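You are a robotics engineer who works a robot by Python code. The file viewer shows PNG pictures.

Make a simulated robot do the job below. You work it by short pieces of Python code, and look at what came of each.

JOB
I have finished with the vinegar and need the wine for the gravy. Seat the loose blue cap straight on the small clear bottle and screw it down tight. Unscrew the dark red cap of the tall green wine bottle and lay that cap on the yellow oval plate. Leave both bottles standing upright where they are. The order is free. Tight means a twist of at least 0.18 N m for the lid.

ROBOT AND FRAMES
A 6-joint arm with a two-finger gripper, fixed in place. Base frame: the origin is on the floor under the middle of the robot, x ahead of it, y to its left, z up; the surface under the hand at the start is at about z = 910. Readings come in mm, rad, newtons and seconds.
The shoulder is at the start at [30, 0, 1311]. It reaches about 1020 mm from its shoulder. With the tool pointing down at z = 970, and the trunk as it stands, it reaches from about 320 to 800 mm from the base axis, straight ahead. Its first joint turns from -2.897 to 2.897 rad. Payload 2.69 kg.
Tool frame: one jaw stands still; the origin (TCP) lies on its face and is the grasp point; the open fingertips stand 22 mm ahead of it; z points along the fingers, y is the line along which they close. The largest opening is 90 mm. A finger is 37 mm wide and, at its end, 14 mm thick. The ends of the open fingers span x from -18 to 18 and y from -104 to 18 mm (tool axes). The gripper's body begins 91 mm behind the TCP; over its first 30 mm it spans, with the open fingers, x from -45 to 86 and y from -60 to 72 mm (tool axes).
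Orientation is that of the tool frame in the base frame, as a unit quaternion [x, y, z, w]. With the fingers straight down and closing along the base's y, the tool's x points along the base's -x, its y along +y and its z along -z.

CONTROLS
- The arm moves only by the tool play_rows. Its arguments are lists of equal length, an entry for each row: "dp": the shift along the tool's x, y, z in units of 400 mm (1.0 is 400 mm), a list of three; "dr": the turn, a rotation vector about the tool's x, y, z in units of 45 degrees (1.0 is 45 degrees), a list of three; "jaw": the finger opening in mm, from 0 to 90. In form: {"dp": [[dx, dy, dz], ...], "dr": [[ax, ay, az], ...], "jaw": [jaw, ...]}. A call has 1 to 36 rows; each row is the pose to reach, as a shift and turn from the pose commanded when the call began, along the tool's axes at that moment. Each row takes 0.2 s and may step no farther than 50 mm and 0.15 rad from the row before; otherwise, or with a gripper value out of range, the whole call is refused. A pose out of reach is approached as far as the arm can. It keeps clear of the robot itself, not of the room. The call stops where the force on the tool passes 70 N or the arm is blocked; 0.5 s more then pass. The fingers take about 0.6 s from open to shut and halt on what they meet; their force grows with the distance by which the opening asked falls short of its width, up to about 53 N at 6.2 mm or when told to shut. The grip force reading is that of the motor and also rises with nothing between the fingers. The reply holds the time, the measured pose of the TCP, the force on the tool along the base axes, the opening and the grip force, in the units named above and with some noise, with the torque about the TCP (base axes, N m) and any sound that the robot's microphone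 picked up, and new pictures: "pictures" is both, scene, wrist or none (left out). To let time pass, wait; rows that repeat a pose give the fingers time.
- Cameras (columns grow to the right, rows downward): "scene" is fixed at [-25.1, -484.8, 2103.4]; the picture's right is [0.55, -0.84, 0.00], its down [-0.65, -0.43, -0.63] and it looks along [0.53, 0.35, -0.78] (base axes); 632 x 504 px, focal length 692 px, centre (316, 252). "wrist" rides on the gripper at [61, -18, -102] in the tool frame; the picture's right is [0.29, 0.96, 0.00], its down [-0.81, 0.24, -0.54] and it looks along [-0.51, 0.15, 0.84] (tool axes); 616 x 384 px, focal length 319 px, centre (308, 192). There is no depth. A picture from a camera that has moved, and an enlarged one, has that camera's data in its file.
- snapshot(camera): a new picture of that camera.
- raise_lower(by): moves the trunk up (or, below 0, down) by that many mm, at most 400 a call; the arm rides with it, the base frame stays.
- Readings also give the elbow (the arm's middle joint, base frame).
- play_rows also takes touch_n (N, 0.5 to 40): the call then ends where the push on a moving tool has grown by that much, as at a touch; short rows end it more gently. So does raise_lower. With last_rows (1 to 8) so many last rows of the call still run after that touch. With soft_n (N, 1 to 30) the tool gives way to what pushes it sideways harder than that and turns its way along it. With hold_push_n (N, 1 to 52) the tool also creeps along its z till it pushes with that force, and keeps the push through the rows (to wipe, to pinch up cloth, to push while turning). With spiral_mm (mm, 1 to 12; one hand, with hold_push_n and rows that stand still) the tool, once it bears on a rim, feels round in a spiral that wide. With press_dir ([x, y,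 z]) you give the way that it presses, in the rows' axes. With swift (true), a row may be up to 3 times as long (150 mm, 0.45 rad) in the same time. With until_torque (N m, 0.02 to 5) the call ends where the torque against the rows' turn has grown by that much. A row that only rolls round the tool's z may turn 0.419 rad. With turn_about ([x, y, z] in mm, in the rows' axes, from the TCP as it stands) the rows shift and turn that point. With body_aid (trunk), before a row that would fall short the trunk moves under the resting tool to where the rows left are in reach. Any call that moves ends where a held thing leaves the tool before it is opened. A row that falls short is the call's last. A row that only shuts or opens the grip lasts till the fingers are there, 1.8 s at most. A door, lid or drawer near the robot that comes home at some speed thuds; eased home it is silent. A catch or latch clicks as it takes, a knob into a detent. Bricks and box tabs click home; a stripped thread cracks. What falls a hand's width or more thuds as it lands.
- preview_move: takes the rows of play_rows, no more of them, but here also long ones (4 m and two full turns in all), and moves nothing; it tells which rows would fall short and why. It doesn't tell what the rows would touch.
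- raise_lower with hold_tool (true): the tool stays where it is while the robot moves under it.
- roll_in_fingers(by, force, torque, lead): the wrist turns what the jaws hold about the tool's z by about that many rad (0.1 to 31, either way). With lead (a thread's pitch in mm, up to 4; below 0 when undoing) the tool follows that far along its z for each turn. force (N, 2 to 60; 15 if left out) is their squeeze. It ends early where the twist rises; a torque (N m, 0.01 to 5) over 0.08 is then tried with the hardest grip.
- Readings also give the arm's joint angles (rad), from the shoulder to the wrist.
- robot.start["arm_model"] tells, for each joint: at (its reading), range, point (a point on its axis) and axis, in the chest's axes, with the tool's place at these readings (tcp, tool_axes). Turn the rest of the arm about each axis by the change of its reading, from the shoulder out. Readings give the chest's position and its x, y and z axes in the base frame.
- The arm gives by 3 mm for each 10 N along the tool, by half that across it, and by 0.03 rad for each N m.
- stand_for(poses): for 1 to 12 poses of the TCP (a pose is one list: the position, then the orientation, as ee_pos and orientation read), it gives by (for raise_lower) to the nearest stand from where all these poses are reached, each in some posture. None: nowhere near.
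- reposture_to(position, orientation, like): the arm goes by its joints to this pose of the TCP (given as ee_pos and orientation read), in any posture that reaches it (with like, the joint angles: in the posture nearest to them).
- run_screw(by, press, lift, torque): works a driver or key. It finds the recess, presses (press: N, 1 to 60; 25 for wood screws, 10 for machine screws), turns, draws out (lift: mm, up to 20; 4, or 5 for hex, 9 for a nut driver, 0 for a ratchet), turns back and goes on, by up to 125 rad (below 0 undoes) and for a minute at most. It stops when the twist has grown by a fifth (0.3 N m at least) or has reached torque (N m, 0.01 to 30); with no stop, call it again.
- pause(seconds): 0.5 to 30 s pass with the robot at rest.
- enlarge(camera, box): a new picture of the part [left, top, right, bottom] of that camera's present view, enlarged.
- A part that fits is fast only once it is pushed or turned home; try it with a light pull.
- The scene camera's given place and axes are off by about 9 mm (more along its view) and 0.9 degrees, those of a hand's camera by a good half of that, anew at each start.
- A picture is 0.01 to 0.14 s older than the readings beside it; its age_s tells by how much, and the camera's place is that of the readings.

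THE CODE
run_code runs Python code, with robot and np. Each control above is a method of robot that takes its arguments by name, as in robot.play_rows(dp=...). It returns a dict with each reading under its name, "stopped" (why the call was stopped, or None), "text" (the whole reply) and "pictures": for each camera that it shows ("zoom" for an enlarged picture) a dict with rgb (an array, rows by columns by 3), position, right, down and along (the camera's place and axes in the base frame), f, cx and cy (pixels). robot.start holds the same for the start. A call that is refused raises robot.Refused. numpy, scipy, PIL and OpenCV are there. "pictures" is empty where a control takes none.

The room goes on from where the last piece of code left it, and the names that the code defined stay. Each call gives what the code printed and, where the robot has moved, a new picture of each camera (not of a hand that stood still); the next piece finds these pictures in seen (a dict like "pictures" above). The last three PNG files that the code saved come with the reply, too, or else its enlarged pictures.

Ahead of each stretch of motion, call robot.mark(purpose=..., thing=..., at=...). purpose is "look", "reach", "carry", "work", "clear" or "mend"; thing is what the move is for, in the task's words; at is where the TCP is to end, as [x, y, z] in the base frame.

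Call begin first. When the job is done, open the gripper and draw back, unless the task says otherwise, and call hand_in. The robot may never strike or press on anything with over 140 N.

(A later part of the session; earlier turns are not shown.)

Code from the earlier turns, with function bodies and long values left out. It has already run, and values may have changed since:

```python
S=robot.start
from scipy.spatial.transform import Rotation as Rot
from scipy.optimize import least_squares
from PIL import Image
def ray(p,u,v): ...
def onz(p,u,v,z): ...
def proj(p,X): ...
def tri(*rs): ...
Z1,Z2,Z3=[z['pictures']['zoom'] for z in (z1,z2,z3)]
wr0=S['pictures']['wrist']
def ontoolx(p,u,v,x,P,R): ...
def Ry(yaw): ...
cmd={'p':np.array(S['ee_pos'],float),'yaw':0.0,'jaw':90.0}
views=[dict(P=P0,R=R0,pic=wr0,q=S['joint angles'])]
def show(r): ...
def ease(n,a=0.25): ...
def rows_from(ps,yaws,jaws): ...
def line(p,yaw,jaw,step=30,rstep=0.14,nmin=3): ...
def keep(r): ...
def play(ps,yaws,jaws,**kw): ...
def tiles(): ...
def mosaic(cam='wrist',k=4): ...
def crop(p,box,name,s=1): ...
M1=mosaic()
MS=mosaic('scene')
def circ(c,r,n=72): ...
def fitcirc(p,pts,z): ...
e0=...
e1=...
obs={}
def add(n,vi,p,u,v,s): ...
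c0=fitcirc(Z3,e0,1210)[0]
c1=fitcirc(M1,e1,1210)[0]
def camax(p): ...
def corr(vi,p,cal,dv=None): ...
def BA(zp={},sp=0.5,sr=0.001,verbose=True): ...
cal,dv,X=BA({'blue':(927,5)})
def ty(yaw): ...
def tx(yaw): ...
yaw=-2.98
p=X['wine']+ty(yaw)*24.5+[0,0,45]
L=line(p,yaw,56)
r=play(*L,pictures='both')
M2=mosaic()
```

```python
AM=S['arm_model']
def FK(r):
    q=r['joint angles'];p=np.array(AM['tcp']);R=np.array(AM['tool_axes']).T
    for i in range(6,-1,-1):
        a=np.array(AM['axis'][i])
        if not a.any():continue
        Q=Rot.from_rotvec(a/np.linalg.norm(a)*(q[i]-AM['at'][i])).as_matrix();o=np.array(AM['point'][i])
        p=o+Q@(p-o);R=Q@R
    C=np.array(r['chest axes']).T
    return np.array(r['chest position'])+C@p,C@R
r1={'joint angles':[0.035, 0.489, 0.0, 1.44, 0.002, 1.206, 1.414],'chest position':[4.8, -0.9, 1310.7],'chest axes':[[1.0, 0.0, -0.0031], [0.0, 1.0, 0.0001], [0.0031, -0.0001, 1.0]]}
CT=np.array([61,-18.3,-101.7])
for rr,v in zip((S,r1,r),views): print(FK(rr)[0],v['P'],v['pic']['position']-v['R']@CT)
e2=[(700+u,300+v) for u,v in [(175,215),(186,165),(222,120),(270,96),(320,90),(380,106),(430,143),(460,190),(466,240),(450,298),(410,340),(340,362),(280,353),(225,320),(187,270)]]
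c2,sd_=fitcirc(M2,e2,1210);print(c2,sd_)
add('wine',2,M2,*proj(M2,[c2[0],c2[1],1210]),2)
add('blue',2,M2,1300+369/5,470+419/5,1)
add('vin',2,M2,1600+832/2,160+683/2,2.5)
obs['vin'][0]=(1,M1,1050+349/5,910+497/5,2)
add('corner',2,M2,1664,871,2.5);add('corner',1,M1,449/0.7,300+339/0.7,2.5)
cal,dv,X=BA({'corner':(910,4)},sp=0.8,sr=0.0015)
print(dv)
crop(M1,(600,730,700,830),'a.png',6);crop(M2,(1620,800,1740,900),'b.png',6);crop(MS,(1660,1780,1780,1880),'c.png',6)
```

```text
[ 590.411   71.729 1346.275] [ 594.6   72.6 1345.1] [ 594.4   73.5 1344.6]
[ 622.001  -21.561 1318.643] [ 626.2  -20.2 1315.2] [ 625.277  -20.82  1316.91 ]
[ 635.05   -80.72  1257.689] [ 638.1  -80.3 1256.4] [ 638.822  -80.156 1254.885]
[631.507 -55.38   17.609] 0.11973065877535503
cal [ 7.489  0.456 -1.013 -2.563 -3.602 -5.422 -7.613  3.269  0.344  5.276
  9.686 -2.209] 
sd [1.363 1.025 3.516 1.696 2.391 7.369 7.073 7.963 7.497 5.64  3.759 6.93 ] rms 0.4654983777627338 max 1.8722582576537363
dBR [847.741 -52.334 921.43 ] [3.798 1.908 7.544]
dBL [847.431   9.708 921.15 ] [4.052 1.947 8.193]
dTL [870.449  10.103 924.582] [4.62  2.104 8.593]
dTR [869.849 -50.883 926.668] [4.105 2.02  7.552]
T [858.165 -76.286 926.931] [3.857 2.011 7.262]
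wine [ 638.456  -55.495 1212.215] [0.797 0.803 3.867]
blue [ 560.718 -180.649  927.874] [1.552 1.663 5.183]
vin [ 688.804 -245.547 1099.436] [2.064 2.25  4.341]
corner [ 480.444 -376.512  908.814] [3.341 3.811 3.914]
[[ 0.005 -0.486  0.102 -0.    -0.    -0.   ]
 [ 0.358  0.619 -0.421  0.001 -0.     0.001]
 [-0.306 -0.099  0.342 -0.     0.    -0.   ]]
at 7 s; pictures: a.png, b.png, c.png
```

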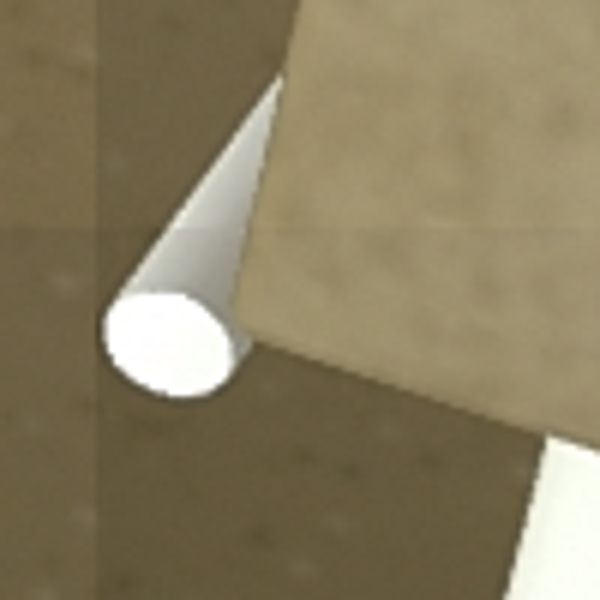

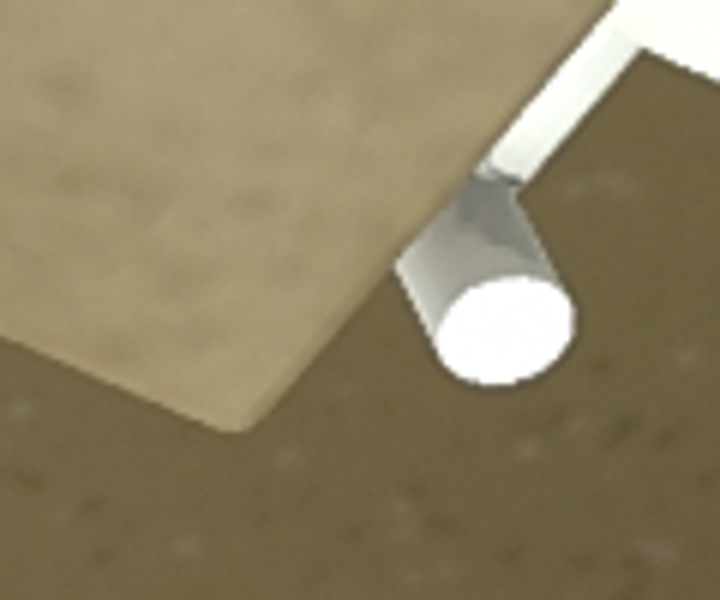

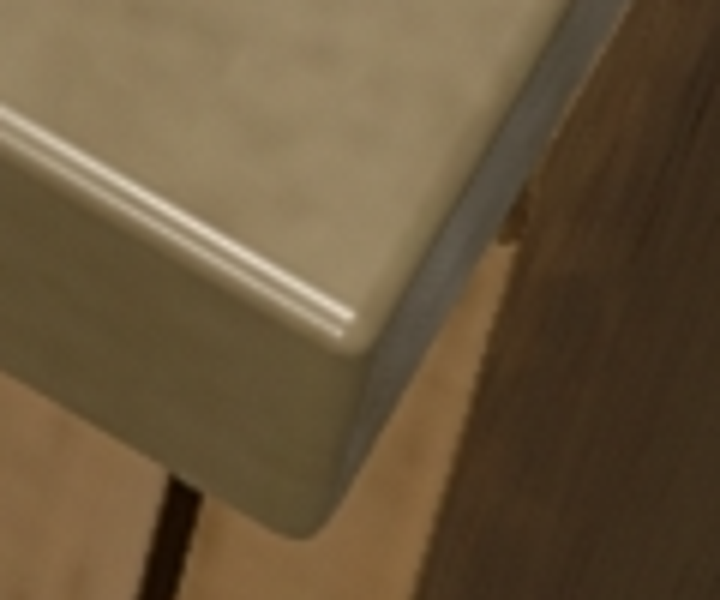

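```python
obs['corner']=[]
add('corner',2,M2,1620+236/6,800+436/6,2);add('corner',1,M1,600+230/6,730+337/6,2);add('corner','s',MS,1660+355/6,1780+348/6,3)
add('handle',1,M1,600+168/6,730+344/6,1);add('handle',2,M2,1620+505/6,800+331/6,1)
cal,dv,X=BA({'corner':(908,4)},sp=0.8,sr=0.0015)
def toolcam(p,cal):
    q=dict(p);A=Rot.from_rotvec(cal[3:6]).as_matrix()@np.array([[0.2881,-0.8092,-0.5120],[0.9576,0.2435,0.1541],[0,-0.5347,0.8450]])
    q['position']=CT+cal[:3];q['right'],q['down'],q['along']=A.T;return q
def onax(p,u,v,i,val):
    o,d=ray(p,u,v);return o+d*(val-o[i])/d[i]
TC=toolcam(M2,cal)
for nm,uv,x in [('fix near tip',(1268,587),18.5),('fix near top',(1285,1062),18.5),('fix far tip',(1174,815),-18.5),('fix far top',(1152,1335),-18.5),
  ('mov near top',(500,704),16),('mov far top',(504,988),-16),('mov near tip',(615,518),16),('mov far tip',(600,770),-16)]:
    print(nm,onax(TC,*uv,0,x))
C2=corr(2,M2,cal,dv[2])
print('cap top',fitcirc(C2,e2,X['wine'][2]))
eb=[(700+u,300+v) for u,v in [(240,75),(280,42),(335,27),(390,38),(440,76),(468,120)]]
for z in (1195,1190,1185,1180): print(z,fitcirc(C2,eb,z))
im=M2['rgb'][350:1100,300:750].astype(float);Image.fromarray((255*(im/255)**0.55).astype(np.uint8)).resize((720,1200)).save('a.png')
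robot.enlarge(camera='scene',box=[280,150,380,245])['pictures']['zoom'] and None
Image.fromarray(robot.enlarge(camera='scene',box=[280,150,380,245])['pictures']['zoom']['rgb']).save('b.png')
```

```text
cal [ 7.594  0.316 -0.099 -3.389 -3.192 -5.553 -8.773  3.738  1.595  3.625
  9.901 -2.168] 
sd [1.346 0.982 2.986 1.505 2.405 7.272 6.792 7.89  7.299 5.595 3.695 6.77 ] rms 0.4592831534749304 max 1.898435421920594
dBR [849.064 -52.429 918.013] [3.571 1.928 6.363]
dBL [848.936   9.895 917.45 ] [3.848 1.95  7.102]
dTL [872.09   10.291 920.889] [4.396 2.109 7.535]
dTR [871.27  -50.972 923.286] [3.827 2.039 6.315]
T [859.464 -76.479 923.647] [3.595 2.024 6.006]
wine [ 638.473  -55.523 1210.818] [0.786 0.79  3.128]
blue [ 560.675 -181.321  925.531] [1.554 1.575 3.804]
vin [ 689.087 -246.264 1097.628] [2.028 2.147 3.26 ]
corner [ 479.06  -376.629  907.51 ] [2.93  2.854 3.515]
handle [ 451.243 -460.264  811.1  ] [3.987 5.312 6.852]
fix near tip [18.5    1.462 15.894]
fix near top [ 18.5     0.689 -49.419]
fix far tip [-18.5     1.632  26.939]
fix far top [-18.5     2.484 -42.735]
mov near top [ 16.    -50.846 -30.402]
mov far top [-16.    -53.377 -24.306]
mov near tip [ 16.    -55.037  -1.488]
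mov far tip [-16.    -58.116   6.199]
cap top (array([638.473, -55.536,  17.594]), np.float64(0.11212878774680043))
1195 (array([642.689, -55.097,  16.598]), np.float64(0.09101978906224469))
1190 (array([640.802, -55.221,  17.111]), np.float64(0.09383460522630441))
1185 (array([638.916, -55.346,  17.624]), np.float64(0.09664942139029348))
1180 (array([637.03 , -55.471,  18.138]), np.float64(0.09946423755430839))
at 7 s; pictures: a.png, b.png
```

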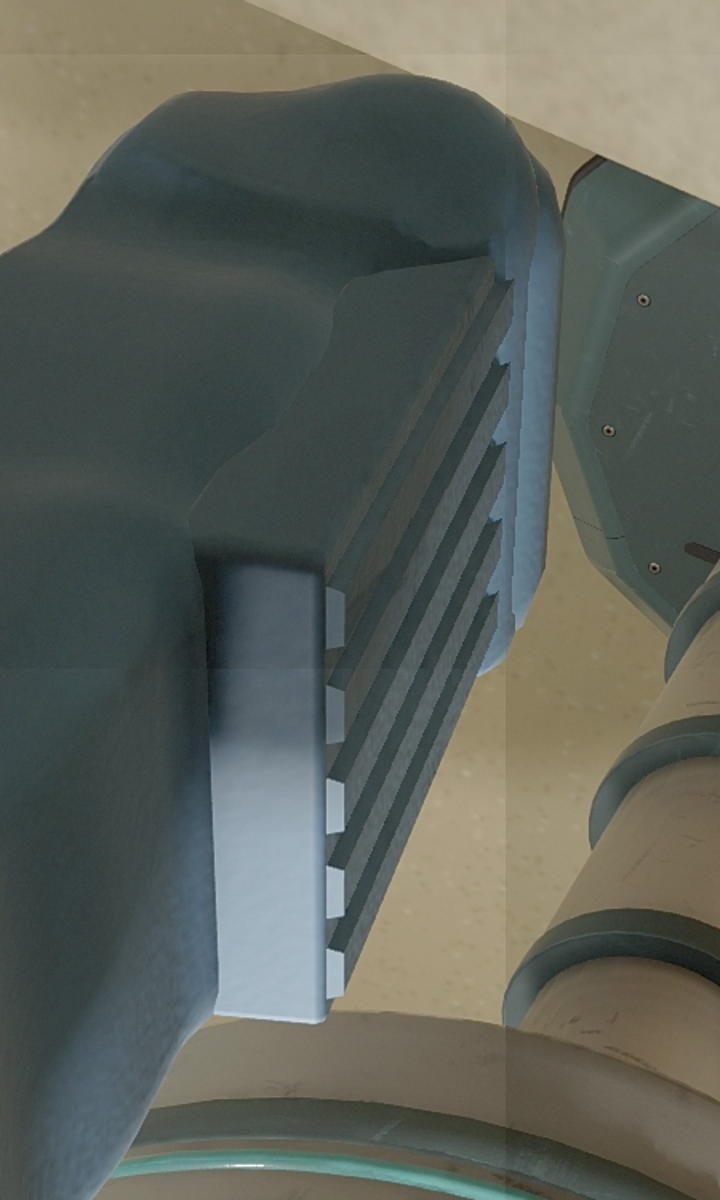

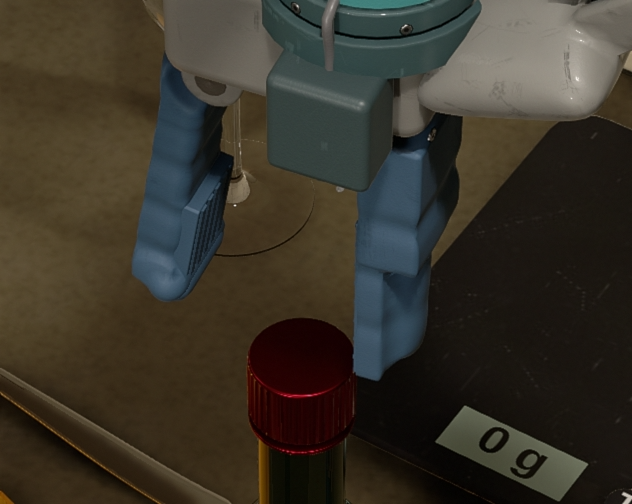

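```python
def toolest(i): return views[i]['pic']['position']+dv[i][:3]-views[i]['R']@CT
cmd['p']=toolest(2);print(cmd['p'])
WC=X['wine'].copy();yaw=cmd['yaw']
def at(gap,z): return np.r_[(WC+ty(yaw)*(17.6+gap))[:2],z]
ps=[at(6.5,1250)*0.6+0.4*np.r_[cmd['p'][:2],1250],at(6,1238),at(5,1224),at(4,1213),at(2.5,1208.5),at(1,1208),at(0.3,1208),at(-0.3,1208),at(-0.8,1208),at(-0.8,1208)]
jw=[56,56,56,52,47,42,37,32,27,27]
robot.mark(purpose='reach',thing='dark red cap of the wine bottle',at=ps[-1].tolist())
r=play(ps,[yaw]*len(ps),jw,pictures='both')
M3=mosaic();views[-1]['M']=M3
crop(M3,(400,0,1600,1200),'a.png',0.9)
Image.fromarray(robot.enlarge(camera='scene',box=[280,170,380,265])['pictures']['zoom']['rgb']).save('b.png')
print(FK(r)[0],views[-1]['pic']['position']-views[-1]['R']@CT,cmd)
```

```text
[ 638.568  -80.246 1255.196]
{'t': 9.9, 'stopped': None, 'ee_pos': [640.7, -72.9, 1208.6], 'orientation': [0.997, 0.08, 0.0, 0.001], 'contact_force': [1.1, -0.1, -0.5], 'moment': [-0.05, -0.01, -0.04], 'width': 33.2, 'gripper_force': 50.5, 'joint angles': [0.117, 0.634, 0.0, 1.496, -0.002, 1.009, 2.868]}
[ 637.606  -73.253 1210.708] [ 642.015  -72.395 1208.546] {'p': array([ 641.176,  -72.104, 1208.   ]), 'yaw': np.float64(-2.98), 'jaw': 27}
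at 10 s; pictures: scene, wrist, a.png, b.png
```

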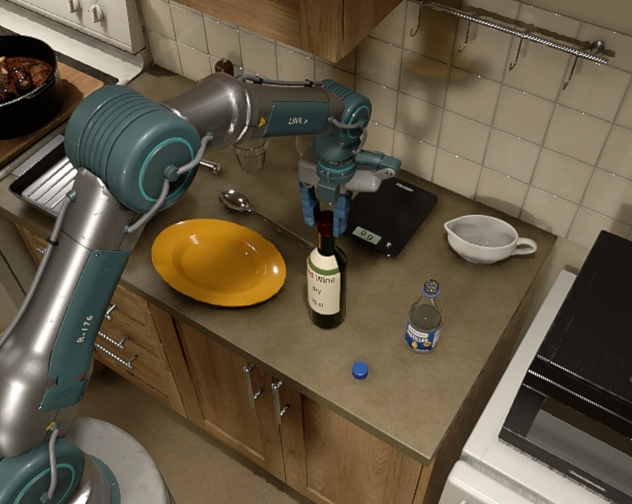

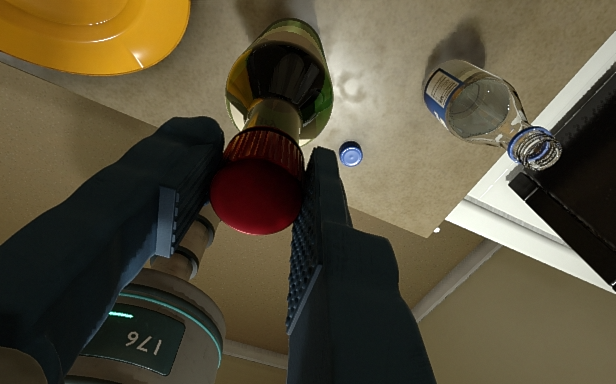

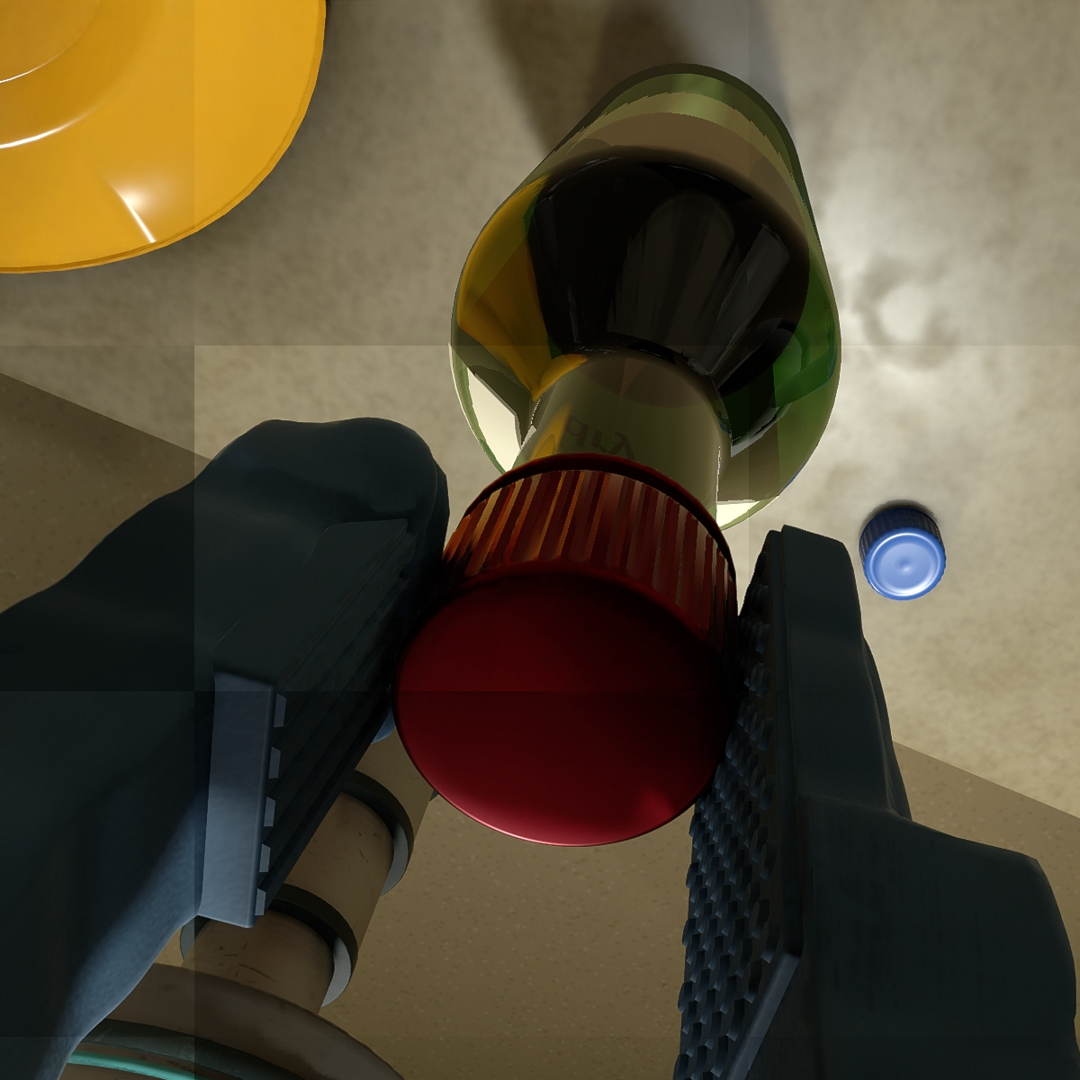

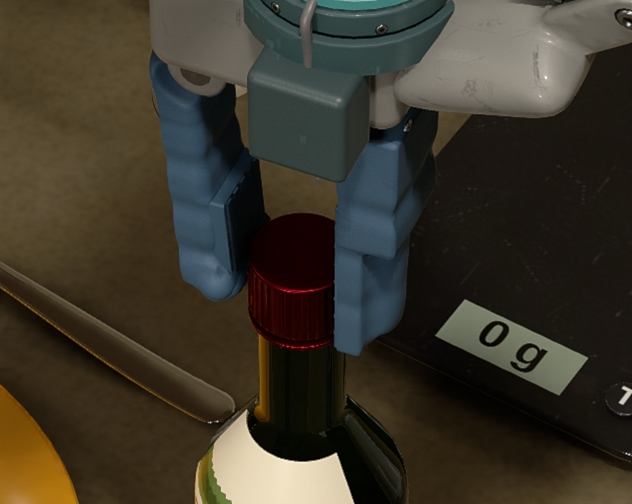

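```python
e3=[(400+u/0.9,v/0.9) for u,v in [(393,700),(402,650),(440,604),(490,579),(545,571),(610,581),(670,613),(410,756),(455,806),(520,838),(580,846),(640,835),(690,806)]]
TC=toolcam(M3,cal)
def fitcirc_t(TC,pts,z):
    Xs=np.array([onax(TC,u,v,2,z)[:2] for u,v in pts])
    s=least_squares(lambda q:np.hypot(*(Xs-q[:2]).T)-q[2],np.r_[Xs.mean(0),15]);return s.x,np.std(s.fun)
for z in (-4,-3,-2,-1): print(z,fitcirc_t(TC,e3,z))
cw=fitcirc_t(TC,e3,-2.6)[0]
assert abs(cw[0])<1.5 and abs(cw[1]+16.8)<1.2,cw
TA=[float(cw[0]),float(cw[1]),0]
def turn(angs,jaw,ta,**kw):
    # angs: counter-clockwise from above is positive
    r=robot.play_rows(dp=[[0,0,0]]*len(angs),dr=[[0,0,float(-a/(np.pi/4))] for a in angs],jaw=[jaw]*len(angs),turn_about=ta,**kw)
    print(r['text']);keep(r);return r
robot.mark(purpose='work',thing='dark red cap of the wine bottle',at=(WC+ty(yaw+0.4)*16.8+[0,0,-3]).tolist())
r=turn([0,0,0,0,0.03,0.09,0.17,0.26,0.34,0.40],24,TA,hold_push_n=32,pictures='both')
zz=robot.enlarge(camera='scene',box=[280,195,380,335])['pictures']['zoom']
Image.fromarray(np.hstack([Z1['rgb'][:,180:440],zz['rgb'][:,180:440]])).resize((1040,1008)).save('a.png')
M4=mosaic();views[-1]['M']=M4
crop(M4,(400,0,1600,1200),'b.png',0.9)
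```

```text
-4 (array([  0.138, -16.814,  16.962]), np.float64(0.09512665001529484))
-3 (array([ -0.562, -16.802,  17.136]), np.float64(0.09609932057112706))
-2 (array([ -1.262, -16.79 ,  17.309]), np.float64(0.09707199112695872))
-1 (array([ -1.962, -16.778,  17.483]), np.float64(0.09804466168278732))
t: 12.9
ee_pos: [650.7, -68.3, 1207.0]
orientation: [0.963, 0.271, 0.004, -0.006]
contact_force: [0.9, 1.0, 30.5]
moment: [0.49, 0.16, -0.48]
width: 33.2
gripper_force: 49.6
joint angles: [0.115, 0.663, 0.0, 1.452, 0.016, 1.023, 2.47]
elbow: [307.5, -32.5, 1606.6]
joints allow a turn about the tool's z of: [0.524, -5.411]
trunk travel left (down, up): [-380.0, 160.0]
chest position: [1.5, -0.2, 1311.4]
chest axes: [[1.0, 0.0001, -0.0009], [-0.0001, 1.0, 0.0002], [0.0009, -0.0002, 1.0]]
at 13 s; pictures: scene, wrist, a.png, b.png
```

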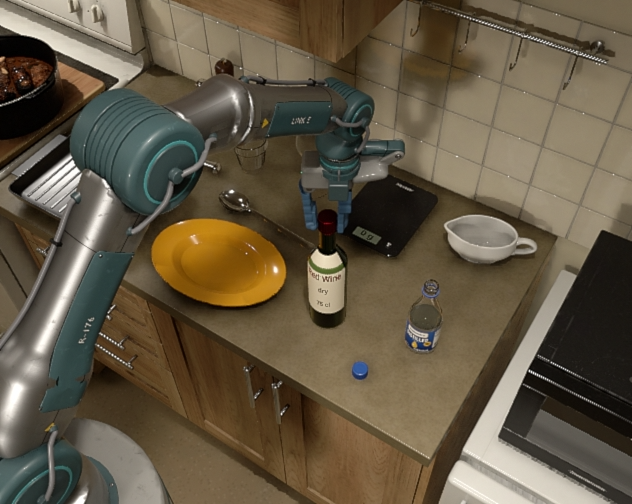

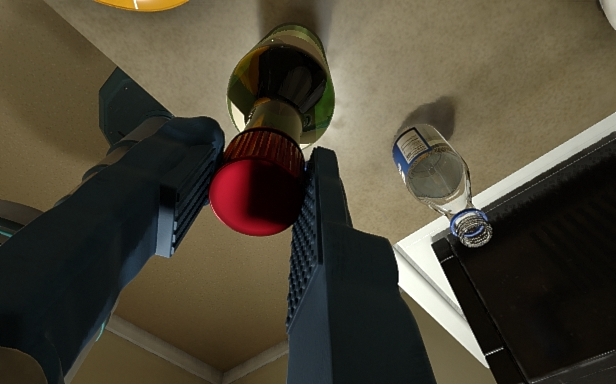

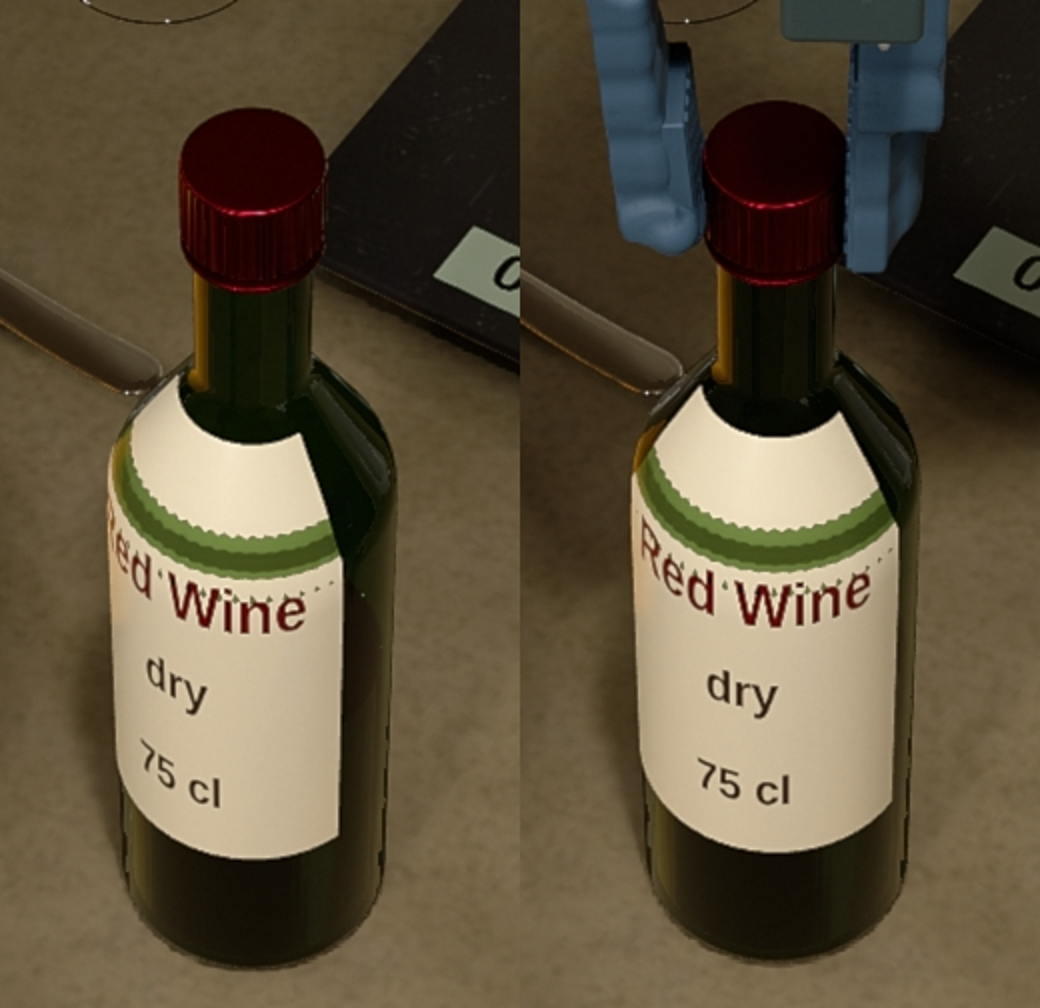

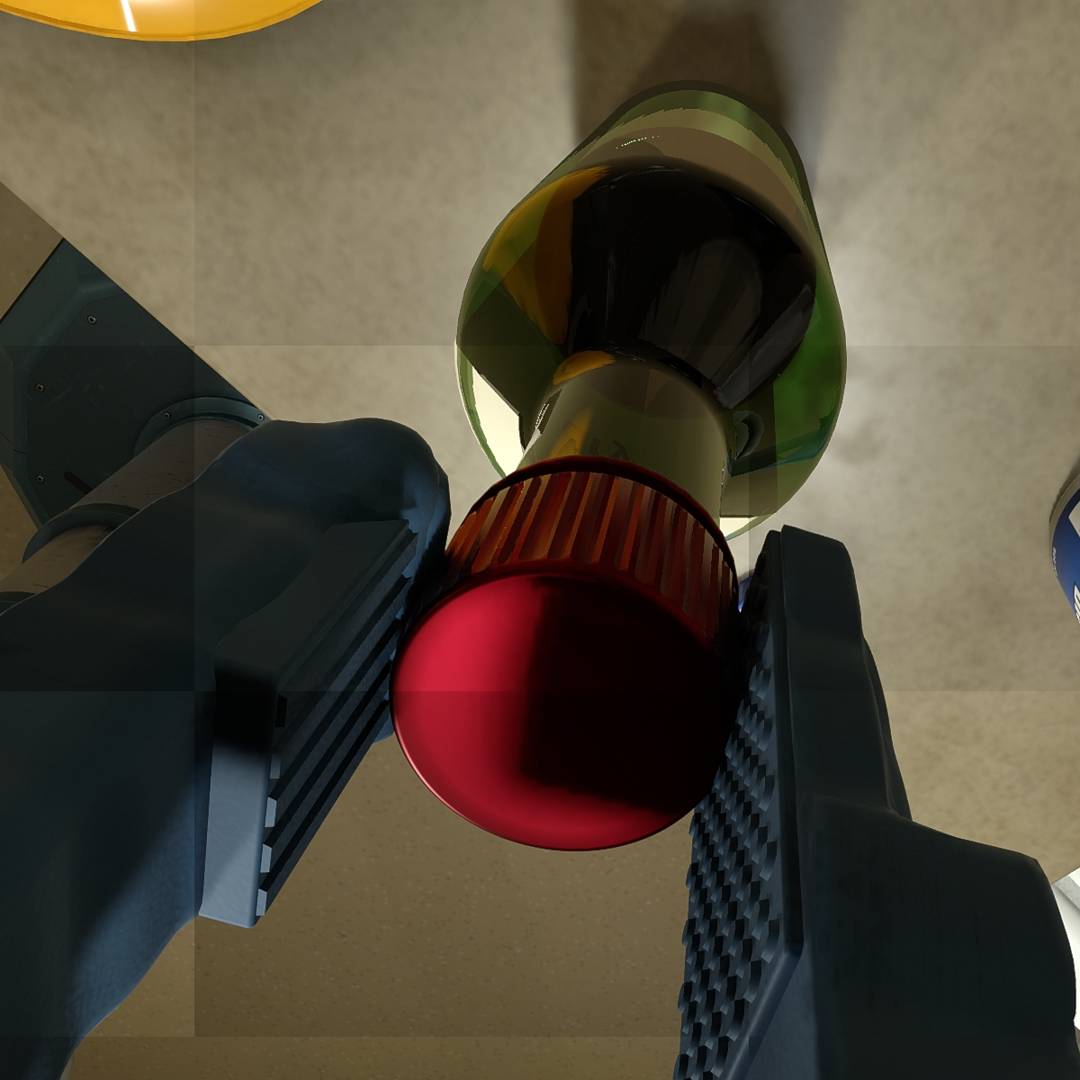

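```python
def turn2(angs,dps,jaw,ta,**kw):
    r=robot.play_rows(dp=[(np.array(d)/400).tolist() for d in dps],dr=[[0,0,float(-a/(np.pi/4))] for a in angs],jaw=[jaw]*len(angs),turn_about=ta,**kw)
    print(r['text']);keep(r);return r
def cmpwine(name='a.png'):
    global zz
    z_=robot.enlarge(camera='scene',box=[280,195,380,335])['pictures']['zoom']
    Image.fromarray(np.hstack([Z1['rgb'][:,200:420],zz['rgb'][:,200:420],z_['rgb'][:,200:420]])).resize((1320,1008)).save(name);zz=z_
robot.mark(purpose='work',thing='dark red cap of the wine bottle',at=[651,-68,1207])
angs=[0,0,0,0,0,0,0.02,0.05,0.08,0.11,0.13]
d=np.array([-1.8,-0.5,0])
r=turn2(angs,[d*k for k in [0.3,0.6,0.85]+[1]*8],24,TA,hold_push_n=52,pictures='both')
cmpwine()
M5=mosaic();views[-1]['M']=M5
crop(M5,(400,0,1600,1200),'b.png',0.9)
```

```text
t: 15.5
ee_pos: [649.4, -68.4, 1191.8]
orientation: [0.942, 0.335, 0.001, -0.01]
contact_force: [0.6, 1.6, 36.0]
moment: [0.6, 0.42, -0.23]
width: 31.3
gripper_force: 41.2
joint angles: [0.117, 0.688, 0.0, 1.45, 0.023, 1.011, 2.33]
elbow: [316.2, -31.9, 1600.2]
joints allow a turn about the tool's z of: [0.524, -5.236]
trunk travel left (down, up): [-380.0, 160.0]
chest position: [1.0, 0.0, 1311.3]
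chest axes: [[1.0, 0.0, -0.0006], [0.0, 1.0, 0.0001], [0.0006, -0.0001, 1.0]]
at 16 s; pictures: scene, wrist, a.png, b.png
```

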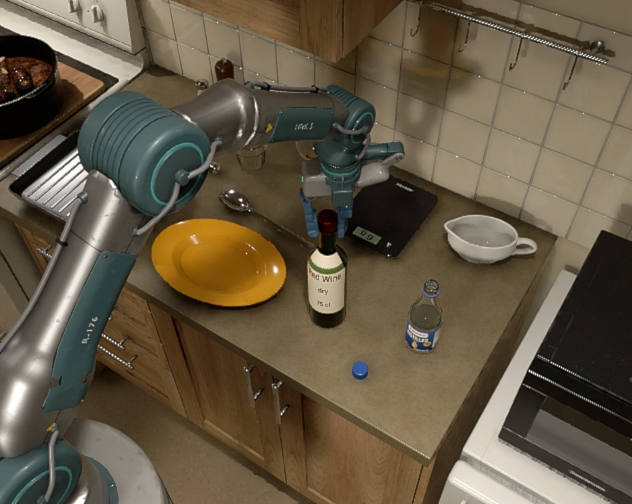

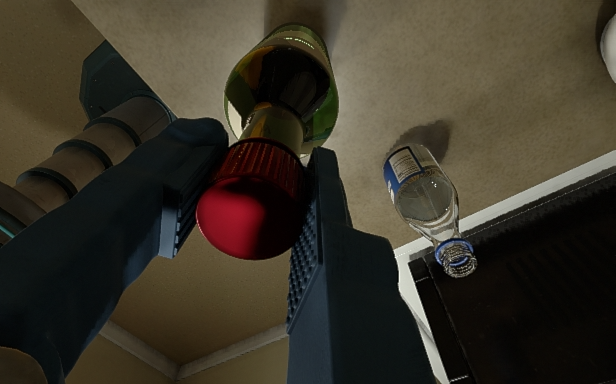

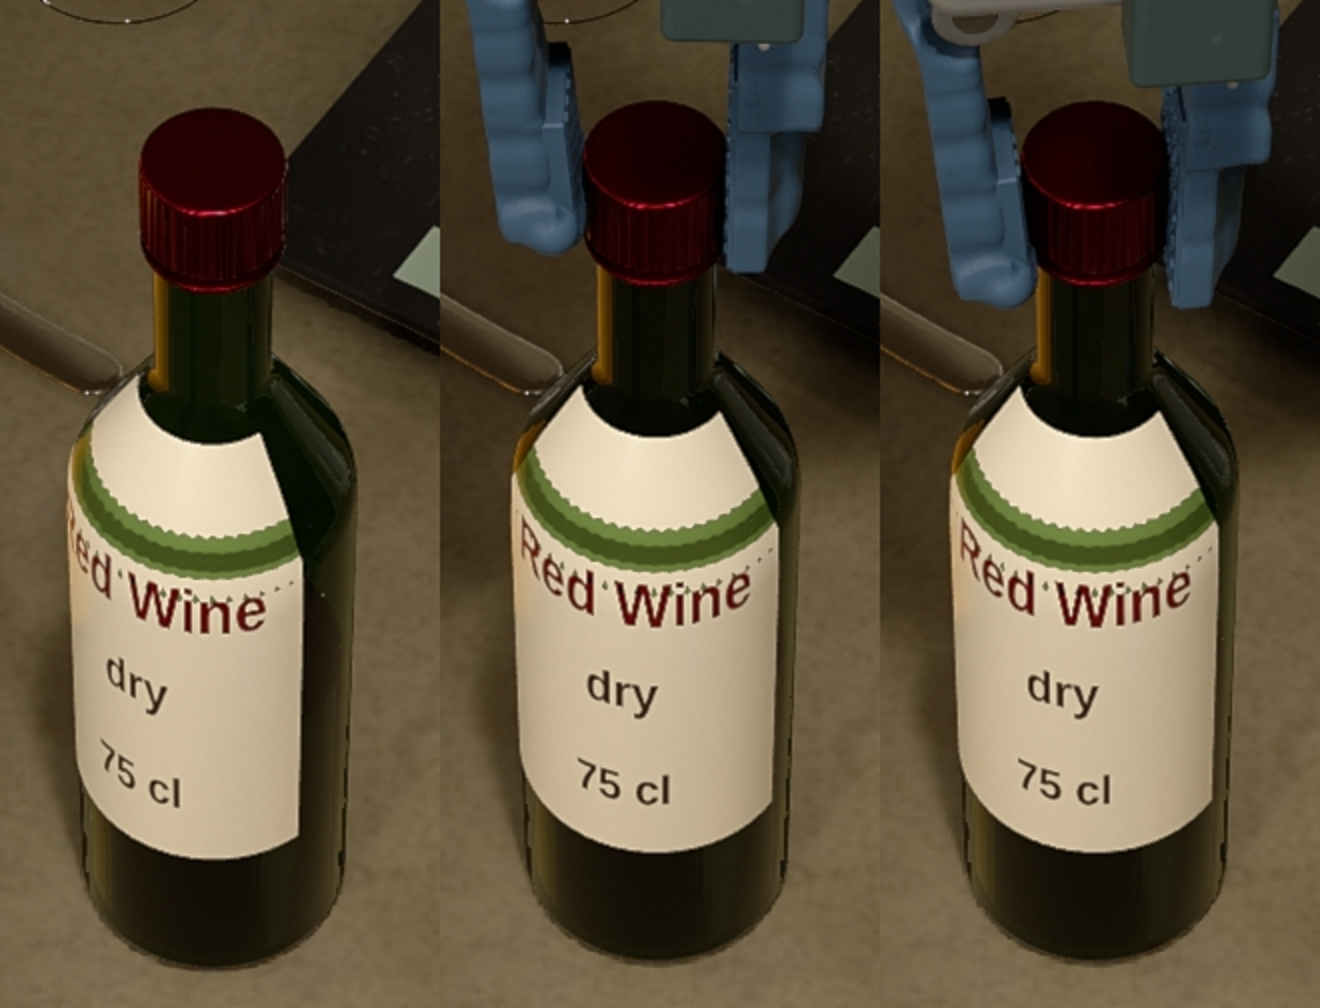

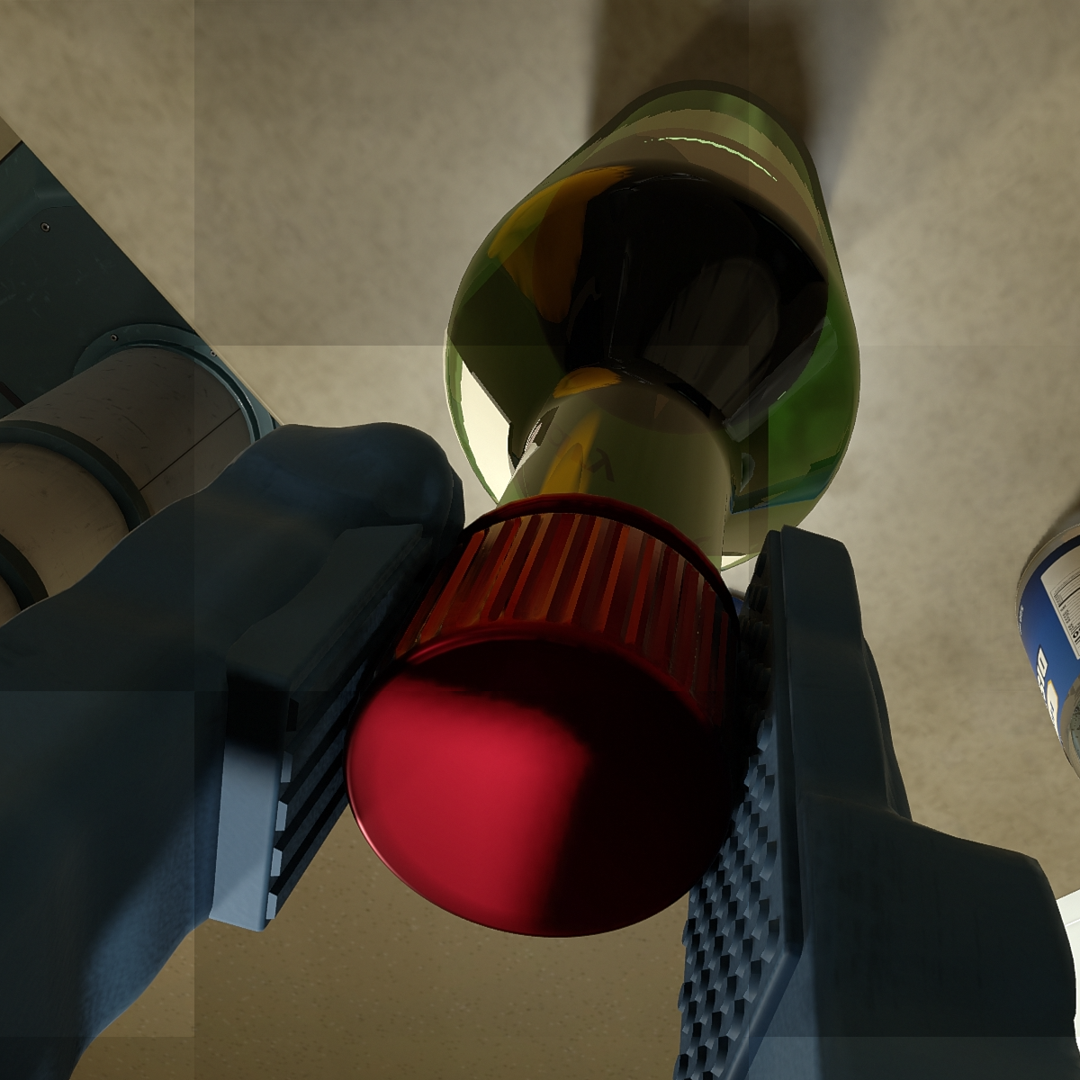

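```python
pts={60:[(461,690),(469,983),(560,501)],56.2:[(502.5,703),(503,989),(607.5,510.6)],33.2:[(705.5,761),(681,1030),(851,577)],31.3:[(400+289/.9,692/.9),(400+265/.9,931/.9),(400+422/.9,523/.9)]}
for hw in (12.5,13.5):
    G={w:np.array([onax(TC,*p[0],0,hw),onax(TC,*p[1],0,-hw),onax(TC,*p[2],0,hw)])[:,1:] for w,p in pts.items()}
    for w,g in G.items(): print(hw,w,g.ravel(),np.degrees(np.arctan2(*(g[2]-g[0]))))
    a,b=G[60][[0,2]],G[31.3][[0,2]]
    za=a[:,0]+1j*a[:,1];zb=b[:,0]+1j*b[:,1];k=(zb[1]-zb[0])/(za[1]-za[0]);k/=abs(k)
    print('pivot',(zb.mean()-k*za.mean())/(1-k),np.degrees(np.angle(k)))
e5=[(400+u/0.9,v/0.9) for u,v in [(345,770),(355,712),(395,660),(450,632),(520,622),(590,635),(660,675),(360,830),(410,890),(480,927),(560,937),(630,922),(690,885)]]
for z in (-20,-18,-16,-14): print(z,fitcirc_t(TC,e5,z))
def z6(box): return robot.enlarge(camera='scene',box=box)['pictures']['zoom']
CB=[275,195,380,279]
cap6=z6(CB);Image.fromarray(cap6['rgb']).resize((1264,1008),Image.BICUBIC).save('a.png')
im=M5['rgb'][::2,::2].astype(float);Image.fromarray((255*(im/255)**0.6).astype(np.uint8)).save('b.png')
```

```text
12.5 60 [-55.816 -25.143 -54.384 -27.739 -62.346   5.596] -11.99472910509907
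12.5 56.2 [-52.952 -25.47  -51.932 -27.631 -58.538   6.181] -10.008699824835963
12.5 33.2 [-38.981 -26.464 -38.353 -28.02  -36.942   6.017] 3.591893212568525
12.5 31.3 [-37.762 -26.928 -37.26  -28.185 -35.341   6.151] 4.18535915384843
pivot (-49.978782631952065-89.33083109045559j) -16.180088258947503
13.5 60 [-55.141 -26.509 -54.833 -26.825 -61.555   3.681] -11.99472910509909
13.5 56.2 [-52.328 -26.831 -52.351 -26.717 -57.815   4.256] -10.008699824835983
13.5 33.2 [-38.607 -27.807 -38.604 -27.111 -36.604   4.095] 3.5918932125685274
13.5 31.3 [-37.409 -28.263 -37.498 -27.278 -35.031   4.227] 4.185359153848422
pivot (-49.40840701804163-89.55311299371553j) -16.180088258947514
-20 (array([  2.709, -17.35 ,  17.366]), np.float64(0.2436368142475148))
-18 (array([  1.098, -17.334,  17.79 ]), np.float64(0.2495937442779393))
-16 (array([ -0.513, -17.319,  18.215]), np.float64(0.255550674308362))
-14 (array([ -2.124, -17.303,  18.639]), np.float64(0.2615076043387841))
at 16 s; pictures: a.png, b.png
```

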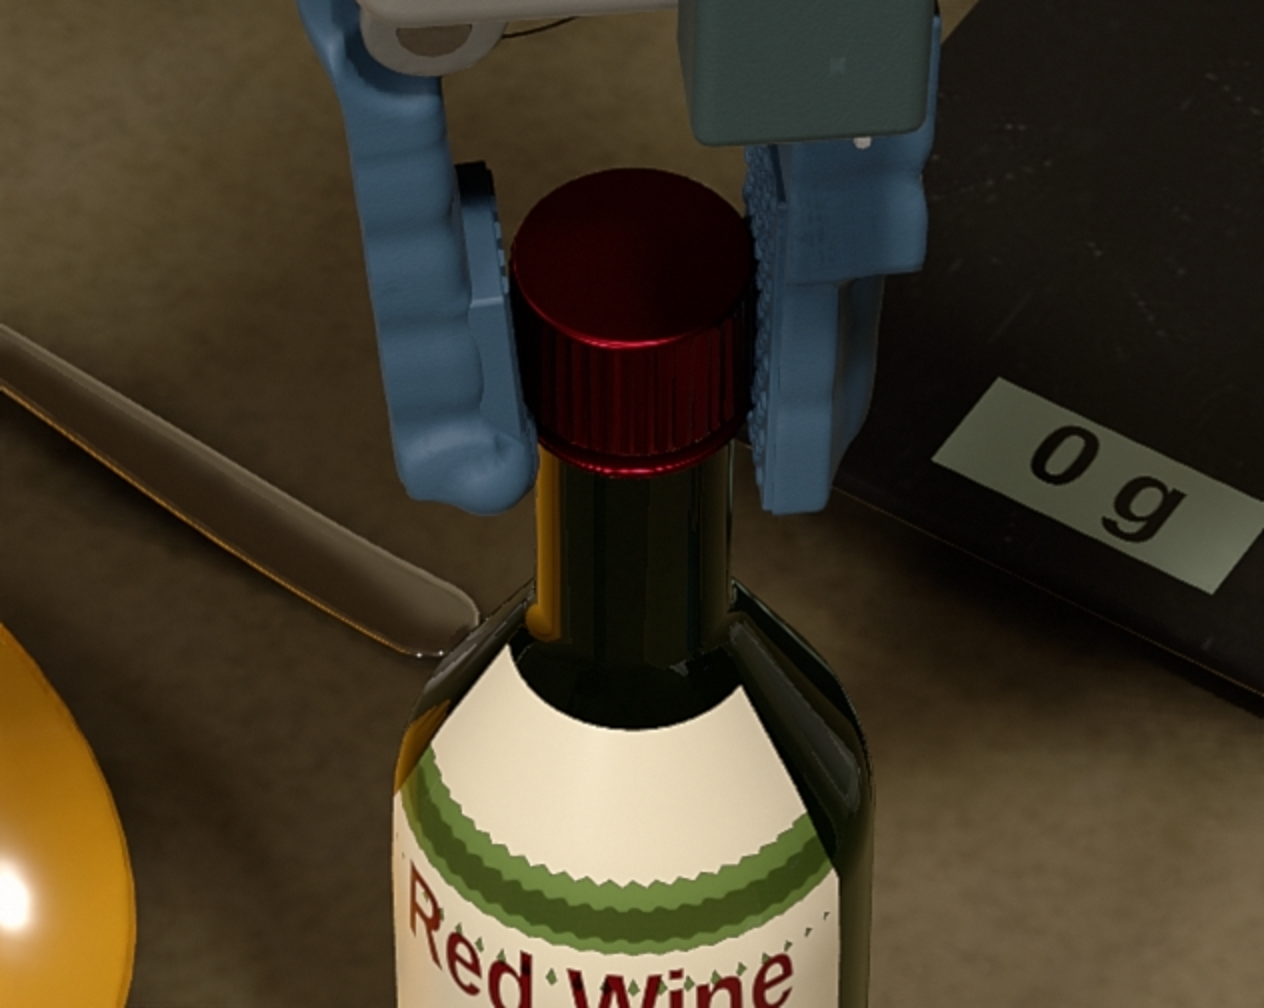

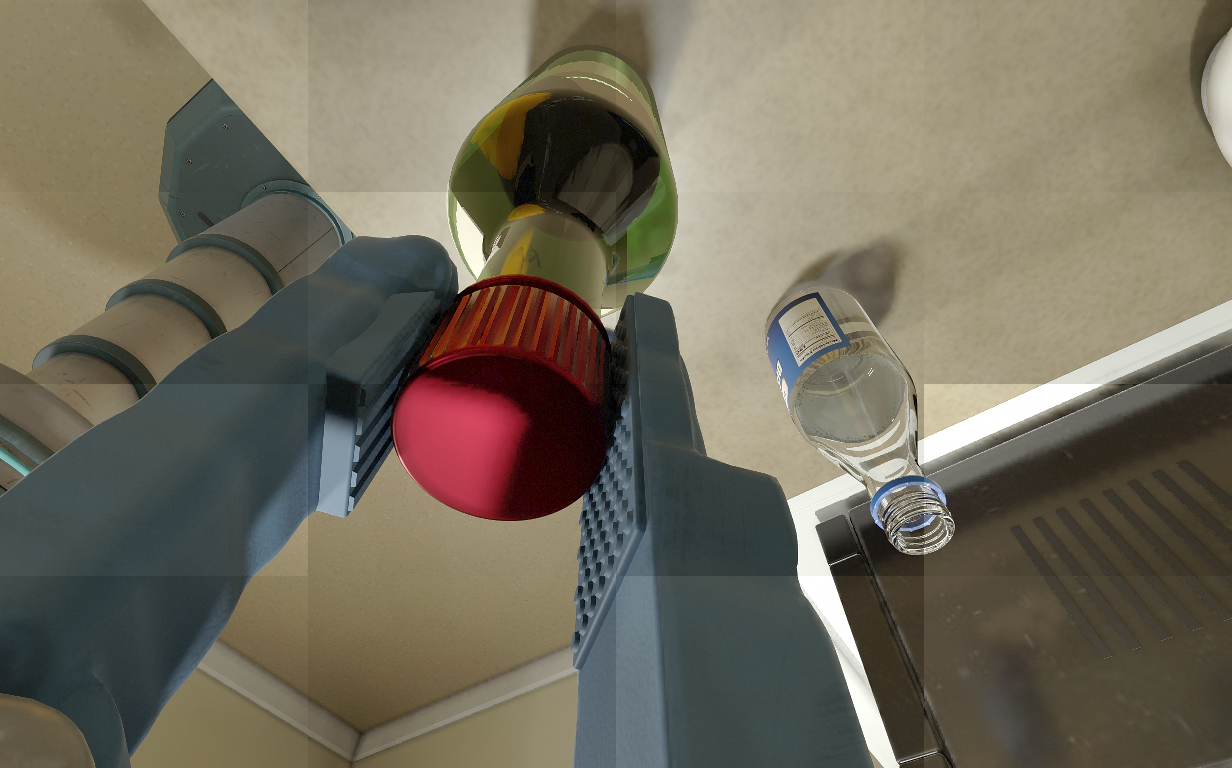

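```python
robot.mark(purpose='work',thing='dark red cap of the wine bottle',at=[651.5,-66,1191])
angs=[0,0,0,0.02,0.06,0.10,0.14,0.18]
dz=[0,0.8,1.6,2,2,2,2,2]
r=turn2(angs,[[0,0,z] for z in dz],0,TA,pictures='both')
cmpwine()
M6=mosaic();views[-1]['M']=M6
crop(M6,(400,0,1600,1200),'b.png',0.9)
cap6b=z6(CB)
im=np.hstack([cap6['rgb'][70:250,240:400],cap6b['rgb'][70:250,240:400]]).astype(float)
Image.fromarray((255*(im/255)**0.6).astype(np.uint8)).resize((1280,720),Image.BICUBIC).save('c.png')
```

```text
t: 17.6
ee_pos: [651.3, -65.4, 1191.0]
orientation: [0.911, 0.413, 0.004, -0.009]
contact_force: [0.6, 0.4, 38.9]
moment: [0.65, 0.56, -0.61]
width: 31.1
gripper_force: 51.7
joint angles: [0.113, 0.689, 0.0, 1.452, 0.024, 1.002, 2.162]
elbow: [315.0, -30.6, 1598.1]
joints allow a turn about the tool's z of: [0.698, -5.061]
trunk travel left (down, up): [-380.0, 160.0]
chest position: [0.9, 0.7, 1310.6]
chest axes: [[1.0, 0.0001, -0.0001], [-0.0001, 1.0, -0.0002], [0.0001, 0.0002, 1.0]]
at 18 s; pictures: scene, wrist, a.png, b.png, c.png
```

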